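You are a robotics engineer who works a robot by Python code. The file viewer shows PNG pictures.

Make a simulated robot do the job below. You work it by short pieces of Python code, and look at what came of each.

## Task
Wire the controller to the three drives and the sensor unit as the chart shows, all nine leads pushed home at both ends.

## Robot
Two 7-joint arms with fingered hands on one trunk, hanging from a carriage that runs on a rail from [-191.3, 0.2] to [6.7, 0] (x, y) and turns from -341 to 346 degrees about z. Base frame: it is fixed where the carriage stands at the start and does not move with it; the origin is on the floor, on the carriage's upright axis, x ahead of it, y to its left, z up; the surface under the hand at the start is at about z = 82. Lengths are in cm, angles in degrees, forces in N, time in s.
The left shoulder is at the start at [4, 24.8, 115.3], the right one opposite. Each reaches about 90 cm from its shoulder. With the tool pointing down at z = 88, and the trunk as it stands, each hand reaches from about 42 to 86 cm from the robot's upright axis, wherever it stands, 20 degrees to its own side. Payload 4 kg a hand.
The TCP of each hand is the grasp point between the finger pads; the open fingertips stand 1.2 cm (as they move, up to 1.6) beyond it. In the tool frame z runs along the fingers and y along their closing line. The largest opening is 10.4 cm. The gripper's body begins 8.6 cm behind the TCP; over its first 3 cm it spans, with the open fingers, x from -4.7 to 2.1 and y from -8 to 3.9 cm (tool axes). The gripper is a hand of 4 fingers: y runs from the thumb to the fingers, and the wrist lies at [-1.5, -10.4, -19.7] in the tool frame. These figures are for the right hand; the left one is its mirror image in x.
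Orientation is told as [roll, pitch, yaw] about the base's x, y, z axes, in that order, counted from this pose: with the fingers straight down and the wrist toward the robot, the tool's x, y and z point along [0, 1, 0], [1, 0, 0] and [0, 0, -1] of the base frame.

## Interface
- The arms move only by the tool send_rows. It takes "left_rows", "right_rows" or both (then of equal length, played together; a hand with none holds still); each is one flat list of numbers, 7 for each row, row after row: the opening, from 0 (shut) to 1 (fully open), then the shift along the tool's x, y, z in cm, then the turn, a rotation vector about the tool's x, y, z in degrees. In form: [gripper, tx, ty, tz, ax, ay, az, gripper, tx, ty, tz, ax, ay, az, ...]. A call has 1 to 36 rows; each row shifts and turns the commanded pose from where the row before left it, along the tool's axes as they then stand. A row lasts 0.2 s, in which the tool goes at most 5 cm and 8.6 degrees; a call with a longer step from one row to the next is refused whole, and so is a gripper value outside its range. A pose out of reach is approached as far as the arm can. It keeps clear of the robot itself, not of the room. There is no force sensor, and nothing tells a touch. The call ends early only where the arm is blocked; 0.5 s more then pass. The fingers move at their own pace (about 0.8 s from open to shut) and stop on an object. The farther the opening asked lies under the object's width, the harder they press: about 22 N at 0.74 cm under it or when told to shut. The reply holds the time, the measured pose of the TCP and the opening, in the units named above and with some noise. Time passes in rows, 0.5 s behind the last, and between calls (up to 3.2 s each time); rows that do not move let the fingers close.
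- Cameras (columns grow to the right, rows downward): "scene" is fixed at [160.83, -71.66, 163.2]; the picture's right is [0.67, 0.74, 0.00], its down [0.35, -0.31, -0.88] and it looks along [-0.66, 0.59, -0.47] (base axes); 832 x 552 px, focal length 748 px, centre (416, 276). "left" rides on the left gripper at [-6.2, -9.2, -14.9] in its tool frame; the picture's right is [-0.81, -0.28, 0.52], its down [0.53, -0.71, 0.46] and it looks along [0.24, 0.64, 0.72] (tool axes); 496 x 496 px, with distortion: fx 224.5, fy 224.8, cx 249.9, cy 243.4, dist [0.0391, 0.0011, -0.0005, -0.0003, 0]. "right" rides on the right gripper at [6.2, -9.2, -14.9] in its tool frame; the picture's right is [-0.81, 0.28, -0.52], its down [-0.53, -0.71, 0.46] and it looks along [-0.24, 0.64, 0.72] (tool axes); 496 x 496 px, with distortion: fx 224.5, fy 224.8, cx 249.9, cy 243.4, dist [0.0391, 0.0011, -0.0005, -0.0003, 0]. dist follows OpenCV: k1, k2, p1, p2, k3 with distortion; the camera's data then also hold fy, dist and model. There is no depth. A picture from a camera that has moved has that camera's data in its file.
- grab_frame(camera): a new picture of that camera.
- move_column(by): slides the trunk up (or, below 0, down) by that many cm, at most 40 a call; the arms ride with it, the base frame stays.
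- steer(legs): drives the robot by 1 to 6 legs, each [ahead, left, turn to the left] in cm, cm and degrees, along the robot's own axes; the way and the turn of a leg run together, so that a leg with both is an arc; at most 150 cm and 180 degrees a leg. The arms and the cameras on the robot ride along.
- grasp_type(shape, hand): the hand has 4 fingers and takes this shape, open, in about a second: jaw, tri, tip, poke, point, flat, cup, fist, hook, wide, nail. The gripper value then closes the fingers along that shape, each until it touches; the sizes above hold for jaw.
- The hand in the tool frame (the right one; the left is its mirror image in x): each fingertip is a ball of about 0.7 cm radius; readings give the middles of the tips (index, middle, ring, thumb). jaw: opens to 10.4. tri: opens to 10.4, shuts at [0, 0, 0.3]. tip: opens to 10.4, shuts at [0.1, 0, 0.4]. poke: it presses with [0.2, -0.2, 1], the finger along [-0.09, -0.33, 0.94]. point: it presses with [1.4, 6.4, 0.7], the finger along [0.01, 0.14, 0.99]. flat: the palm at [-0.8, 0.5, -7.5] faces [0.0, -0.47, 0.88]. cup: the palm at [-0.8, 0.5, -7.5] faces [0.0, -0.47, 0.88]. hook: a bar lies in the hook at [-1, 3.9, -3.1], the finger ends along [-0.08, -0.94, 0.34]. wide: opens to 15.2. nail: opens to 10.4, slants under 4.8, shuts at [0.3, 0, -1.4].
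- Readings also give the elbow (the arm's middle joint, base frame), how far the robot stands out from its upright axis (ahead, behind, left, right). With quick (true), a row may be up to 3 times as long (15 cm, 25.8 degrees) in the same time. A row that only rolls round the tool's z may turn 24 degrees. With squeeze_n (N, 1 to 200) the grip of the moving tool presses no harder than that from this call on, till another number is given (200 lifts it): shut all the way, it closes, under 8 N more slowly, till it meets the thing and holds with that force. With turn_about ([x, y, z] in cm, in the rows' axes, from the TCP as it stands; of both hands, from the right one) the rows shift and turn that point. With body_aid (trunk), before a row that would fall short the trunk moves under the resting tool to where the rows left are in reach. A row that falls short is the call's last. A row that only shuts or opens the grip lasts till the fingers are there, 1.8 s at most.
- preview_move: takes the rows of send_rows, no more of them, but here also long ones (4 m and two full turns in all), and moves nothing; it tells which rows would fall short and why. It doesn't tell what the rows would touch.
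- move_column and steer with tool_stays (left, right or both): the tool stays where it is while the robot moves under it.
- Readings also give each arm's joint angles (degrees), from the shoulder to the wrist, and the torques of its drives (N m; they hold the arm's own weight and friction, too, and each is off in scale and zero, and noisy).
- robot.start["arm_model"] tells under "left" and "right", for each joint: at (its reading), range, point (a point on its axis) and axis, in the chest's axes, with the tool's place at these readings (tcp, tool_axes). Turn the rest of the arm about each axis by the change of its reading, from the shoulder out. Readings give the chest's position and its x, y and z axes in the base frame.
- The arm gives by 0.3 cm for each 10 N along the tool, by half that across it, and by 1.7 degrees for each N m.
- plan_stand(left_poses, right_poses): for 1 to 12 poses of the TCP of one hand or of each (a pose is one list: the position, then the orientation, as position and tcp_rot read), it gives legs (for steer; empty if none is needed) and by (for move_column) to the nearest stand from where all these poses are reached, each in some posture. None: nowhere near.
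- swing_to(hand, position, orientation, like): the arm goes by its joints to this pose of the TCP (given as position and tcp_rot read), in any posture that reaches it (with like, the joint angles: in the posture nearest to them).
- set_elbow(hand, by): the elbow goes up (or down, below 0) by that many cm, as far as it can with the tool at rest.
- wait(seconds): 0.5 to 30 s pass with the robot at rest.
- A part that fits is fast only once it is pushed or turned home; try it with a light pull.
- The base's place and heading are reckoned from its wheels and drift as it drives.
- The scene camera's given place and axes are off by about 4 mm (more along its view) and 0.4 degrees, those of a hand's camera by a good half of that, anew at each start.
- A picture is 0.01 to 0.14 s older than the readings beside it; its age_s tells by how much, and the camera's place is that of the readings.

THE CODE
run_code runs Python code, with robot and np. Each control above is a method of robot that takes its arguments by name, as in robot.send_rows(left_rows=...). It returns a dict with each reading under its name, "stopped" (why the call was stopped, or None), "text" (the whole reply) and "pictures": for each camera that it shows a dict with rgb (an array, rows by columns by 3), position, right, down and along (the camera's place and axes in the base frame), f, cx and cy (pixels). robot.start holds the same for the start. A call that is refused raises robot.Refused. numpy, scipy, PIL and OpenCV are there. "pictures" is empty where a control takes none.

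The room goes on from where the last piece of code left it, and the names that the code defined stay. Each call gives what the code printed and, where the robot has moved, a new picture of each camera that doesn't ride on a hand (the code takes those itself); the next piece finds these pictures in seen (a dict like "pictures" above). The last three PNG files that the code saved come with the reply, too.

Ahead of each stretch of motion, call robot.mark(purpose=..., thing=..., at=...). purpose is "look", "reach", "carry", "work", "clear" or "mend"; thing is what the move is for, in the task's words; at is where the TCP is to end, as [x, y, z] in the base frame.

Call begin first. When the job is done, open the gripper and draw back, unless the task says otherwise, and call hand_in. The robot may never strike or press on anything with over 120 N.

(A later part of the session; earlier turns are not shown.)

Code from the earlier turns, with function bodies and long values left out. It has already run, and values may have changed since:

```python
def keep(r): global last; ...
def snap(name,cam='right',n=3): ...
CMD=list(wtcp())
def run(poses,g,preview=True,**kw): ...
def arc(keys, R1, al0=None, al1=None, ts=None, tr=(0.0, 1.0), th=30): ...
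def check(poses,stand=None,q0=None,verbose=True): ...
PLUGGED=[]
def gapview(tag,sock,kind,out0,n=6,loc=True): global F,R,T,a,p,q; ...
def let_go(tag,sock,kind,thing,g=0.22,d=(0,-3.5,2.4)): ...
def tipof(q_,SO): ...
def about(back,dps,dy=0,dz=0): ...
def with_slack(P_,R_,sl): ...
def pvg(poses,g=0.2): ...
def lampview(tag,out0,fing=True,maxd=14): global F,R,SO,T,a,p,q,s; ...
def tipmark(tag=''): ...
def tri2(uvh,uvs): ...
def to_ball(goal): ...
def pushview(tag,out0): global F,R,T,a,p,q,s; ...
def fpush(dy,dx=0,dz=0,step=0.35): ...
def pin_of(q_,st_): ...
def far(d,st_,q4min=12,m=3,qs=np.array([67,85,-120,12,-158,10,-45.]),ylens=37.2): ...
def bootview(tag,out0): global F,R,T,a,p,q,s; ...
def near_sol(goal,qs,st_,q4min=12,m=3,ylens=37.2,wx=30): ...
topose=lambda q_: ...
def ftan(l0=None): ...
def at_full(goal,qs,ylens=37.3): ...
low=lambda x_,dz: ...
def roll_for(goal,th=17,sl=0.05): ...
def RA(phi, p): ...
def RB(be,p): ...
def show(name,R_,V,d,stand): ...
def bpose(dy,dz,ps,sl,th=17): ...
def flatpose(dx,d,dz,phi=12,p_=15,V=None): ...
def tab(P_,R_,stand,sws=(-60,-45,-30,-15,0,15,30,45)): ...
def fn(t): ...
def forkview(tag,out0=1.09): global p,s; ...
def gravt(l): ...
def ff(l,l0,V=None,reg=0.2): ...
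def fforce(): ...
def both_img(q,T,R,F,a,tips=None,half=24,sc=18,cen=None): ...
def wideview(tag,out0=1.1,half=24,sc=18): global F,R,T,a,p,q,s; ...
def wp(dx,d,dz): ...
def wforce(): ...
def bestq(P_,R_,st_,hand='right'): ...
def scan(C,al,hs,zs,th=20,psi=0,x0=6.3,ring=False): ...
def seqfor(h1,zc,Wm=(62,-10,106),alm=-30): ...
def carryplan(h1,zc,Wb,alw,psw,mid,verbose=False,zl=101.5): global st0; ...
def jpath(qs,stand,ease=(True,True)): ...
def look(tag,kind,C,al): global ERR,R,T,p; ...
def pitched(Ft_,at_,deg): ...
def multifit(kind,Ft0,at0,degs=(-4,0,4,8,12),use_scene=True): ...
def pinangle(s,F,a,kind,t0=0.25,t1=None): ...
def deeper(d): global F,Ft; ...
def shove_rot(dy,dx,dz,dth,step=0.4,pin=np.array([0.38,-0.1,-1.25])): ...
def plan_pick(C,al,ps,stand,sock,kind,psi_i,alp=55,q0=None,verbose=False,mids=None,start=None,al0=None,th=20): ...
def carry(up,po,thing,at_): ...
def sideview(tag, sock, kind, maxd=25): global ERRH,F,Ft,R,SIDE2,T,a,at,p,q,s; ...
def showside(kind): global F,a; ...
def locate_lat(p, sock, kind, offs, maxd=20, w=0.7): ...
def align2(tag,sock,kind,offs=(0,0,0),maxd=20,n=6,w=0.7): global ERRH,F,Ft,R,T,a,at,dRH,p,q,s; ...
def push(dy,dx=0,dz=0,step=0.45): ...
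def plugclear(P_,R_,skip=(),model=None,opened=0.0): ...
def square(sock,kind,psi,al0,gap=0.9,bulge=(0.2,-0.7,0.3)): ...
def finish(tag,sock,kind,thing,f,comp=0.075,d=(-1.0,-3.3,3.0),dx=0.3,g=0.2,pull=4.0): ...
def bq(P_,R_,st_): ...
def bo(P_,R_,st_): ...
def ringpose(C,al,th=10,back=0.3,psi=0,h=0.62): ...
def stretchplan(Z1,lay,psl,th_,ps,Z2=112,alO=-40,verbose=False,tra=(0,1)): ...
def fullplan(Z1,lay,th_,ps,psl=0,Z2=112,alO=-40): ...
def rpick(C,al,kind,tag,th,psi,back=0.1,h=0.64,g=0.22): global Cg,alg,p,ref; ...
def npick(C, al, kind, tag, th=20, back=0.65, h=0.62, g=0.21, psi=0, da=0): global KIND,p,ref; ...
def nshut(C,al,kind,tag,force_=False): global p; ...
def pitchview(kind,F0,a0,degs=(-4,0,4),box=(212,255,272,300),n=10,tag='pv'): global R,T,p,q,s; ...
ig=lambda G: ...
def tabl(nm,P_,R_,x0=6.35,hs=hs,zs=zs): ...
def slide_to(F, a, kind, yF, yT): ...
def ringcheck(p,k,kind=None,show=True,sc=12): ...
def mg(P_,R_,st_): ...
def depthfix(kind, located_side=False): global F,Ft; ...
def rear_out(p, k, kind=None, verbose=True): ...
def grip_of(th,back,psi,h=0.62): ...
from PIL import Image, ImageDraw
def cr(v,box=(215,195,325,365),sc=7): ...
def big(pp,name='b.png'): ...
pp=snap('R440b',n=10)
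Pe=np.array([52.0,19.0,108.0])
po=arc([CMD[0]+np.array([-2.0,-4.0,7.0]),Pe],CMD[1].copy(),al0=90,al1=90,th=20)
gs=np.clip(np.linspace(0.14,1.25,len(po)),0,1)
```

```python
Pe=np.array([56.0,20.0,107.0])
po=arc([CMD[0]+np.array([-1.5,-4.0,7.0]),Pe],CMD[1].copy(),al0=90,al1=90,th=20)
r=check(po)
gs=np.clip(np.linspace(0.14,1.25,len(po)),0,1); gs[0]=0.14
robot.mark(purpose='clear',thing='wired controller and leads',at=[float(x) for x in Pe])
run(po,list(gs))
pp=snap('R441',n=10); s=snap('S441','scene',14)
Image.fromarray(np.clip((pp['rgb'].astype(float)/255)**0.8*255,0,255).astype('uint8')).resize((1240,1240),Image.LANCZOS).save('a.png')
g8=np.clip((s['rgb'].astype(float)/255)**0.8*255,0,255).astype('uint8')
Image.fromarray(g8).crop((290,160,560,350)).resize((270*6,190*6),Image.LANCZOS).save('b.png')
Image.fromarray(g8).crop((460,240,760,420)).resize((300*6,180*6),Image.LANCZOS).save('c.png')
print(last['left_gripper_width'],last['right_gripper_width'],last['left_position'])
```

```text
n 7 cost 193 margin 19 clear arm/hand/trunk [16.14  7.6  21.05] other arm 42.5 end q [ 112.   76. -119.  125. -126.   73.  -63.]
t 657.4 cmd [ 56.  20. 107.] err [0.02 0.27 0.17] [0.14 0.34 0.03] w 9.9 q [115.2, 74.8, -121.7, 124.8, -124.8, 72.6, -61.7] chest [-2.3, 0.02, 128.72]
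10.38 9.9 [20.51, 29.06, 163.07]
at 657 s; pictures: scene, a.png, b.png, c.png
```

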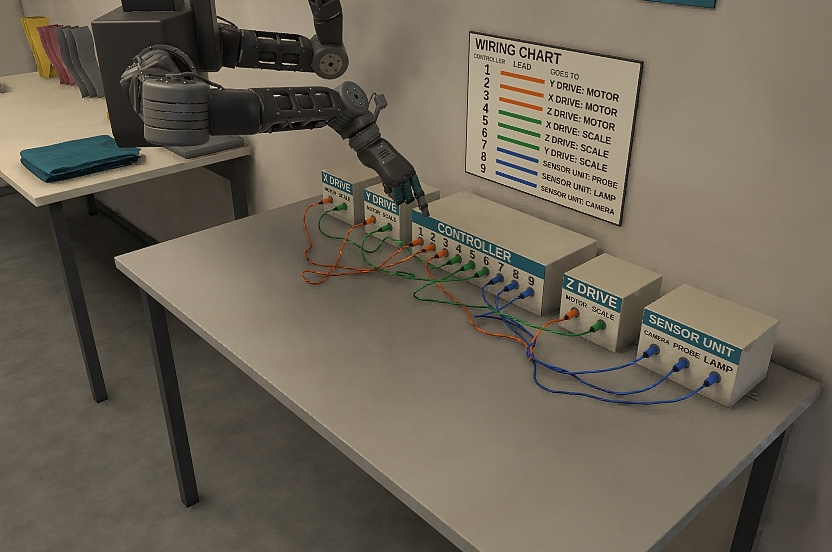

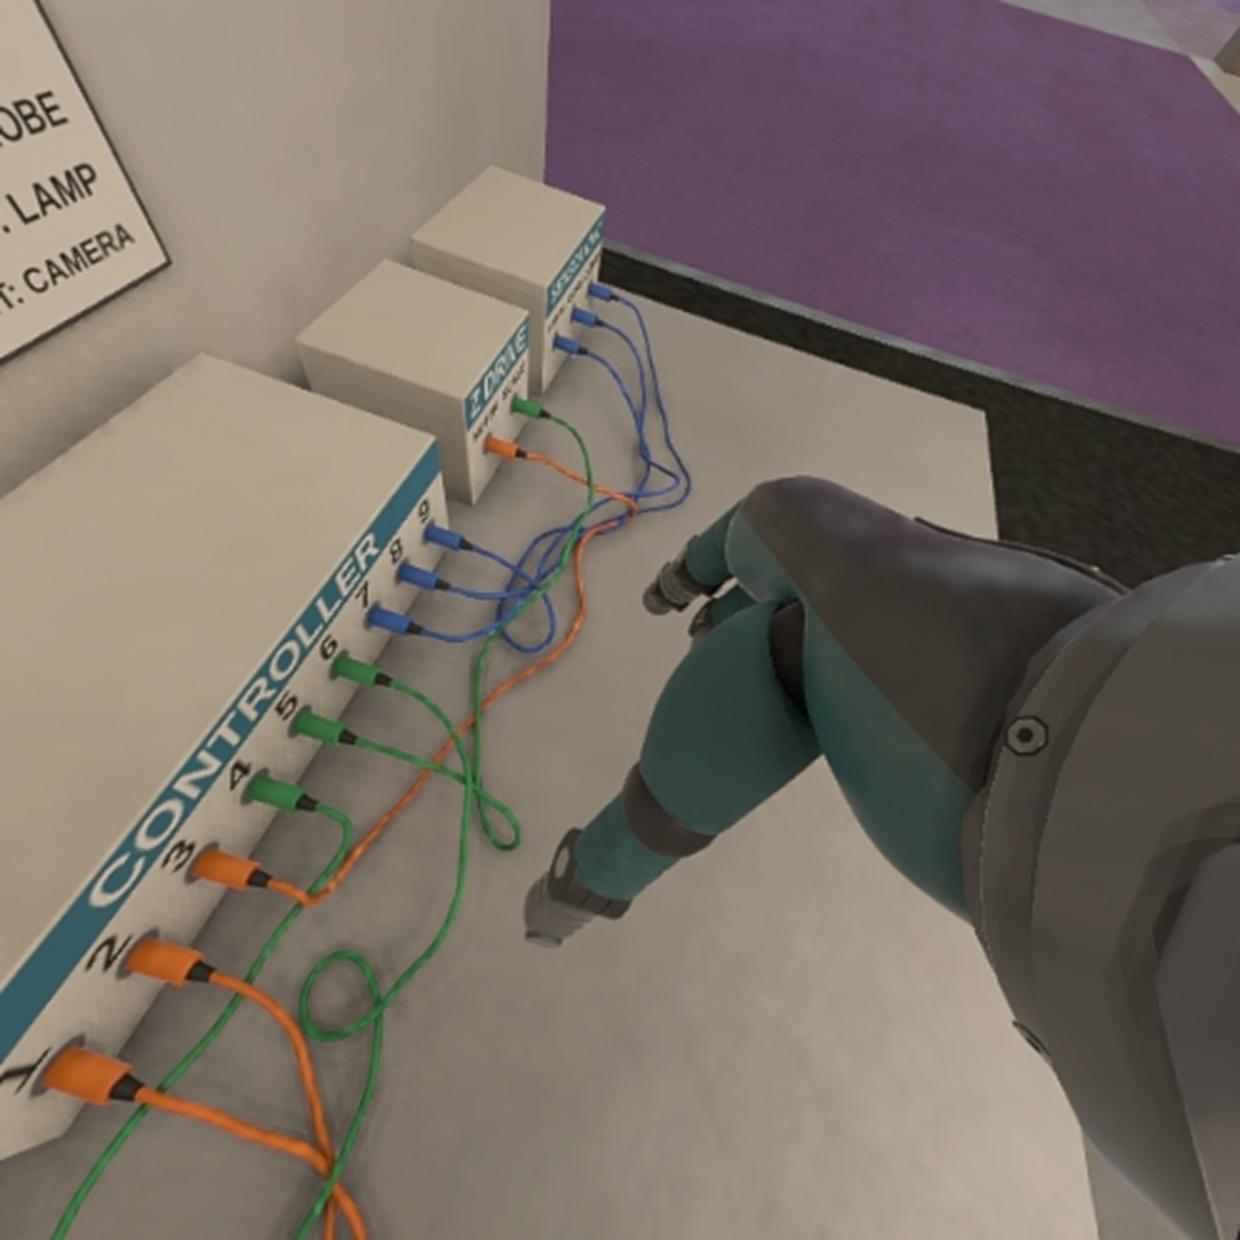

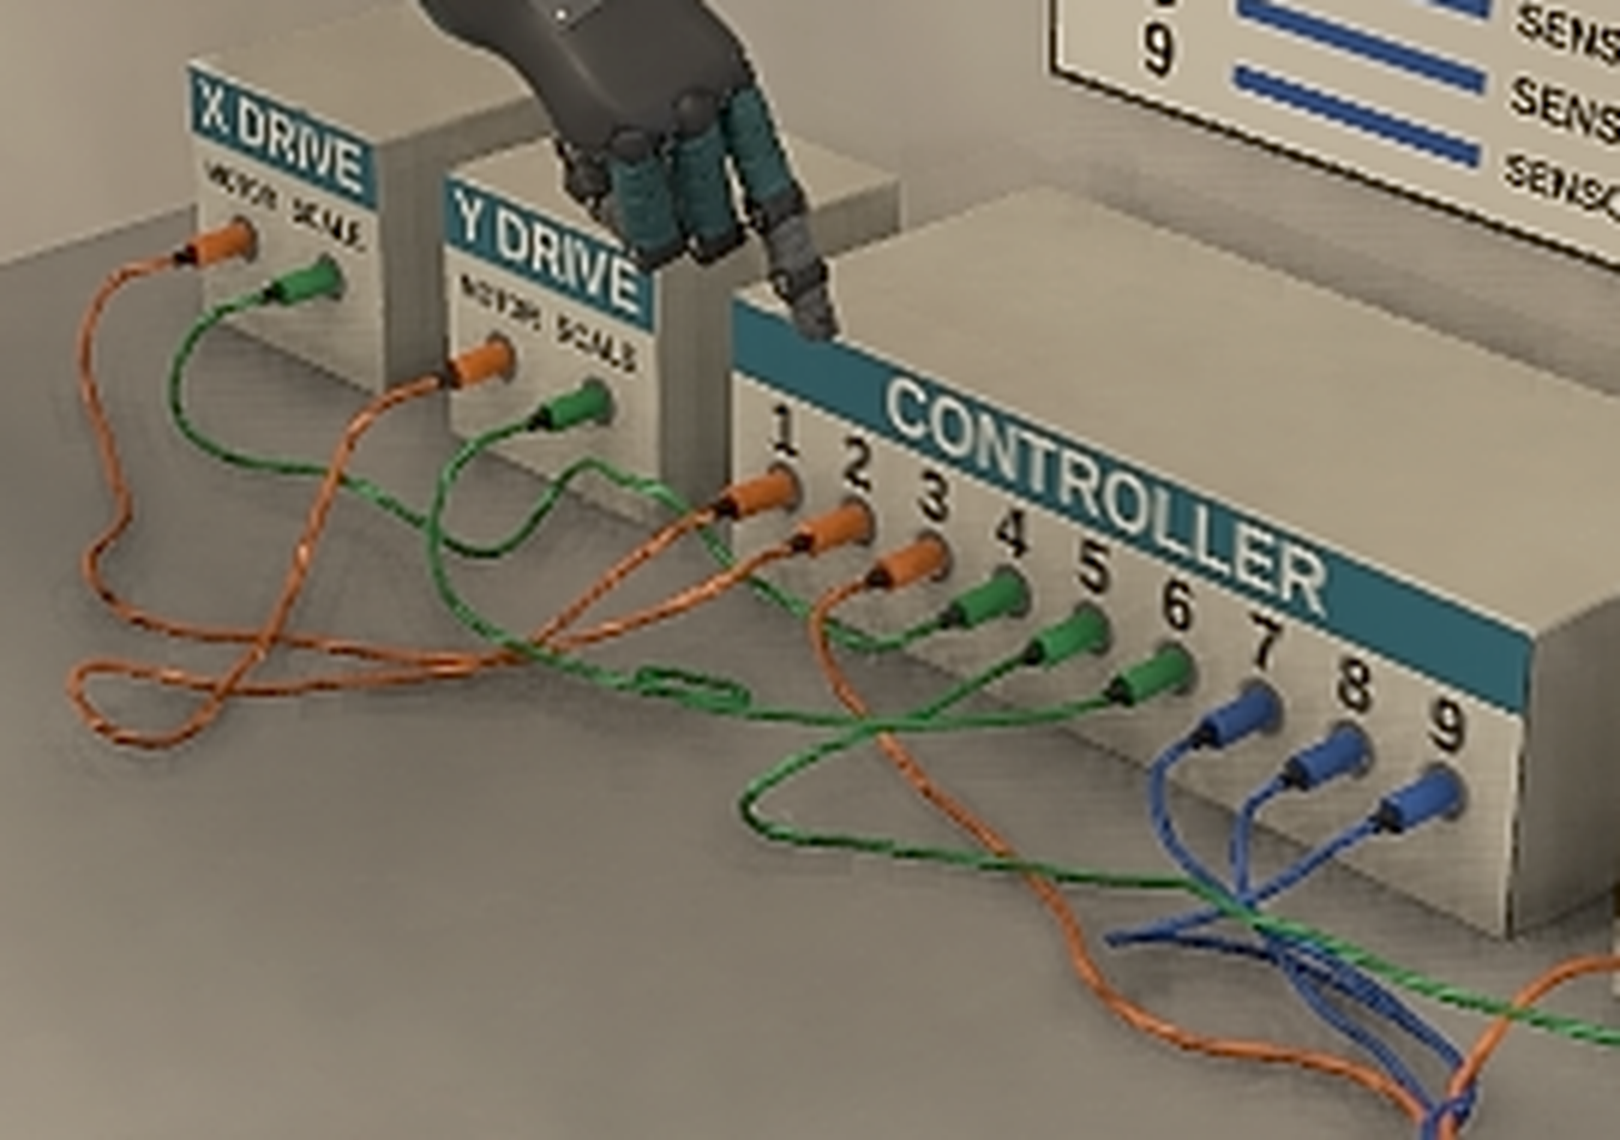

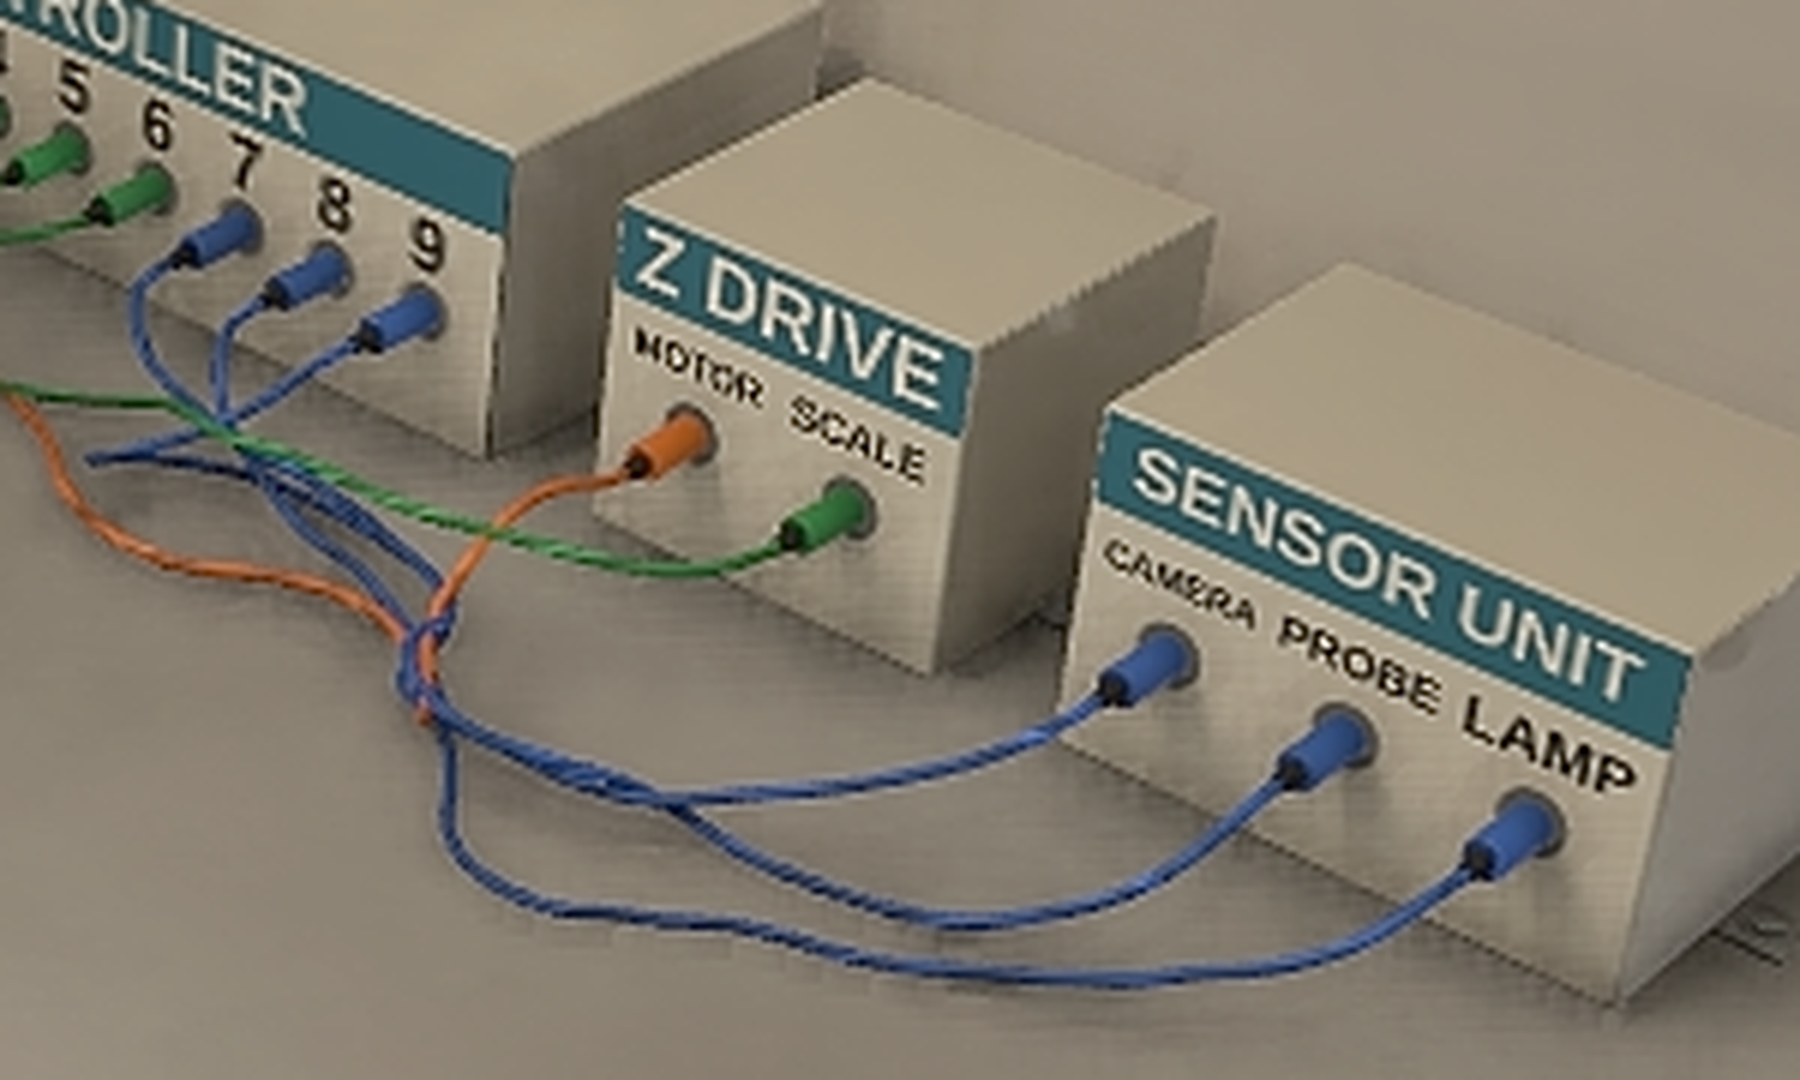

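```python
pp=snap('R442',n=24)
for k in ('1','2','3','4','5','6','7','8','9','Zm','Zs','cam','probe','lamp'):
    try: rear_out(pp,k)
    except Exception as e: print(k,'err',e)
print('scene')
for k in ('Xm','Xs','Ym','Ys','1','2','3','4','5','6','7','8','9','Zm','Zs','cam','probe','lamp'):
    try: rear_out(s,k)
    except Exception as e: print(k,'err',e)
g8h=np.clip((pp['rgb'].astype(float)/255)**0.7*255,0,255).astype('uint8')
Image.fromarray(g8h).crop((140,105,295,275)).resize((155*8,170*8),Image.LANCZOS).save('a.png')
Image.fromarray(g8).crop((460,25,650,230)).resize((190*5,205*5),Image.LANCZOS).save('b.png')
s0=robot.start['pictures']['scene']['rgb']
im=Image.new('RGB',(832,1104)); im.paste(Image.fromarray(s0),(0,0)); im.paste(Image.fromarray(s['rgb']),(0,552)); im.save('c.png')
```

```text
1 O rear out 0.047 (linear 0.011) view -21 deg px/cm 9
2 O rear out 0.062 (linear 0.021) view -22 deg px/cm 8
3 O rear out 0.036 (linear -0.008) view -22 deg px/cm 7
4 G rear out 0.036 (linear 0.008) view -21 deg px/cm 7
5 G rear out 0.063 (linear 0.027) view -21 deg px/cm 6
6 G rear out 0.011 (linear -0.021) view -20 deg px/cm 6
7 B rear out 0.069 (linear 0.016) view -19 deg px/cm 6
8 B rear out 0.097 (linear 0.056) view -18 deg px/cm 5
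9 B rear out 0.002 (linear -0.058) view -17 deg px/cm 5
Zm O rear out 0.063 (linear 0.016) view -14 deg px/cm 4
Zs G rear out 0.029 (linear -0.028) view -14 deg px/cm 4
cam B rear out 0.050 (linear -0.002) view -12 deg px/cm 4
probe B rear out 0.009 (linear -0.048) view -12 deg px/cm 3
lamp B rear out -0.065 (linear -0.116) view -11 deg px/cm 3
scene
Xm O rear out 0.117 (linear 0.083) view -31 deg px/cm 3
Xs G rear out -0.030 (linear -0.108) view -32 deg px/cm 3
Ym O rear out -0.068 (linear -0.121) view -35 deg px/cm 3
Ys G rear out 0.016 (linear -0.010) view -34 deg px/cm 3
1 O rear out 0.092 (linear 0.051) view -36 deg px/cm 3
2 O rear out -0.038 (linear -0.100) view -38 deg px/cm 3
3 O rear out -0.032 (linear -0.104) view -39 deg px/cm 3
4 err Singular matrix
5 err Singular matrix
6 err Singular matrix
7 err Singular matrix
no socket in view
8 err Singular matrix
no socket in view
9 err Singular matrix
no socket in view
Zm err Singular matrix
no socket in view
Zs err Singular matrix
no socket in view
cam err Singular matrix
no socket in view
probe err Singular matrix
no socket in view
lamp err Singular matrix
at 657 s; pictures: a.png, b.png, c.png
```

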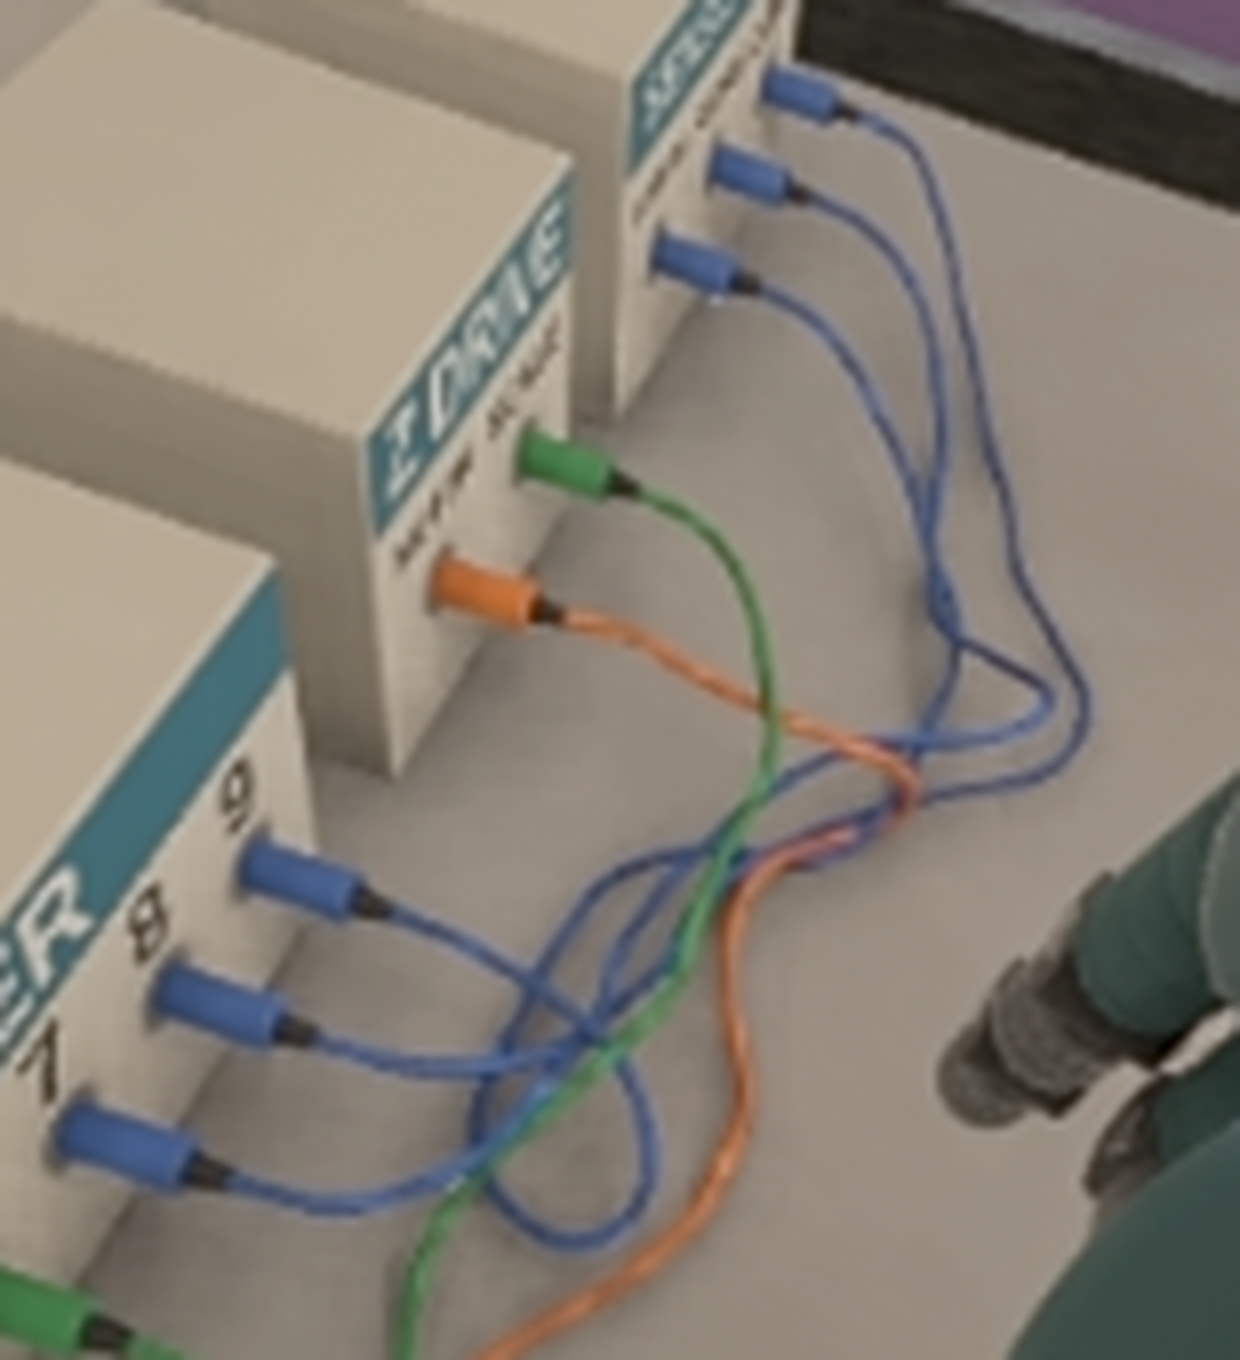

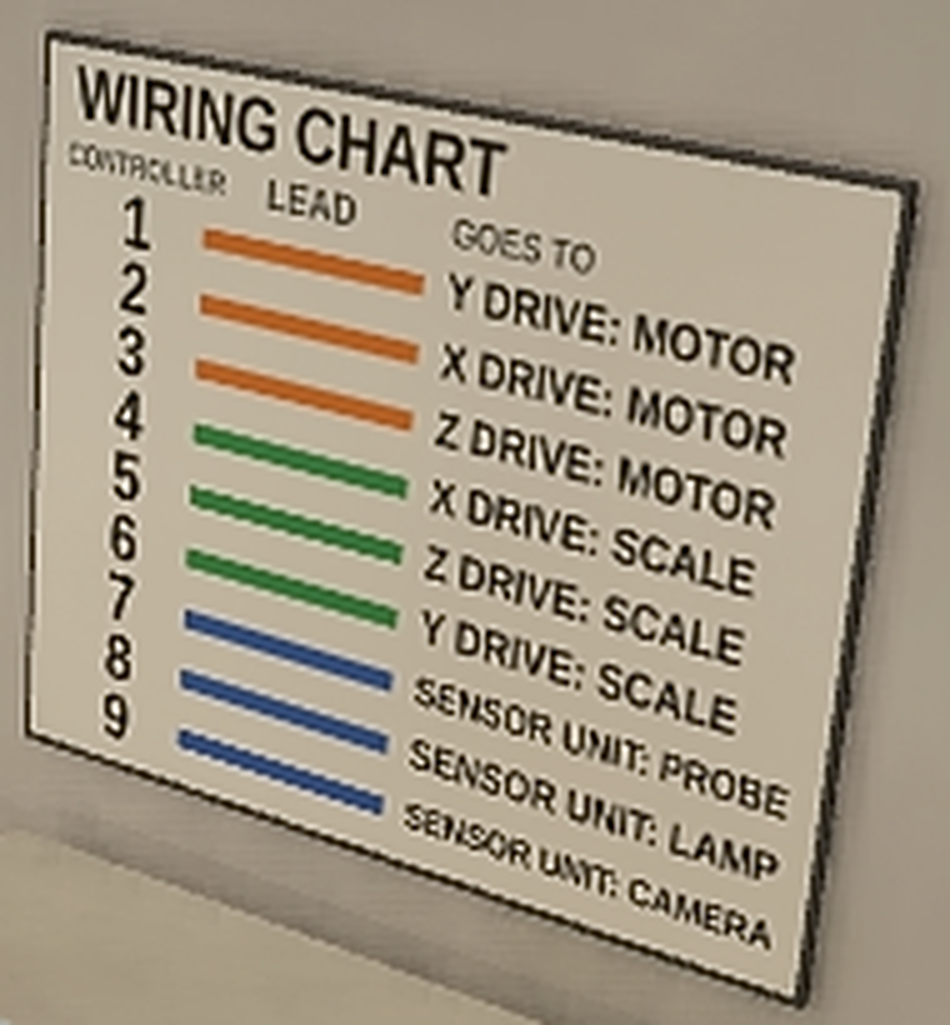

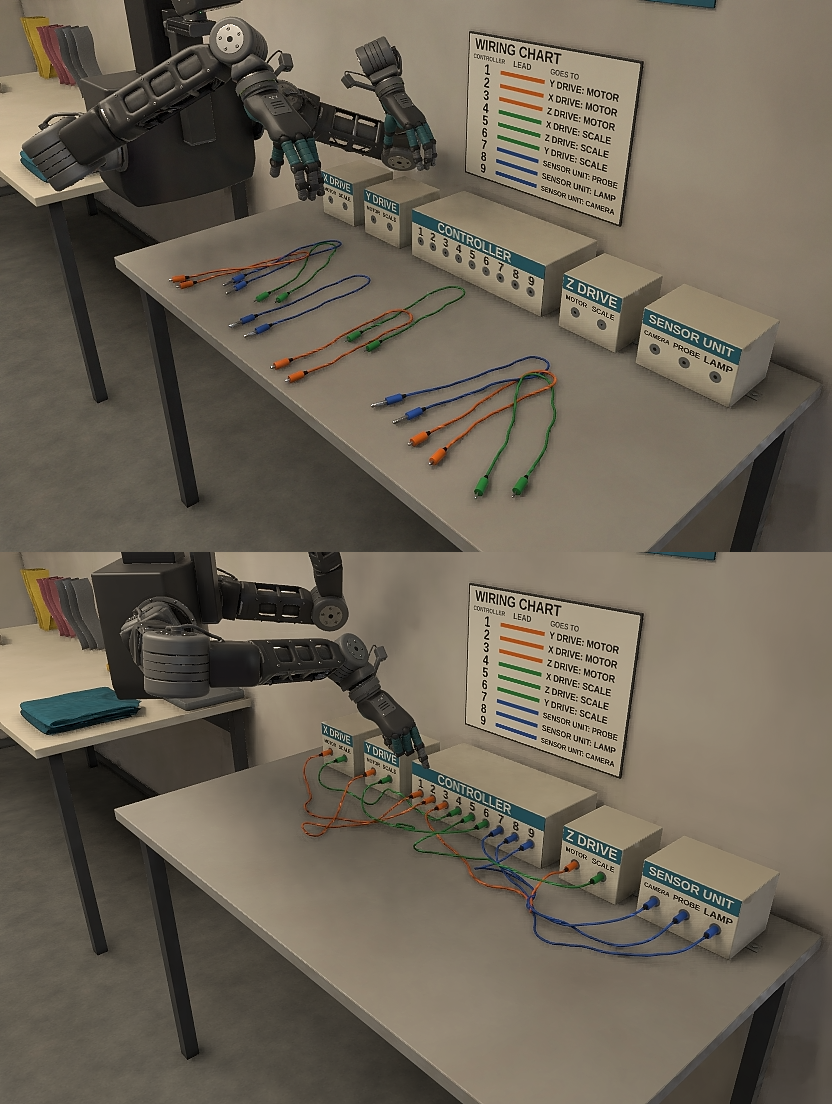

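Request:
hand_in()

```text
Handed in.
```

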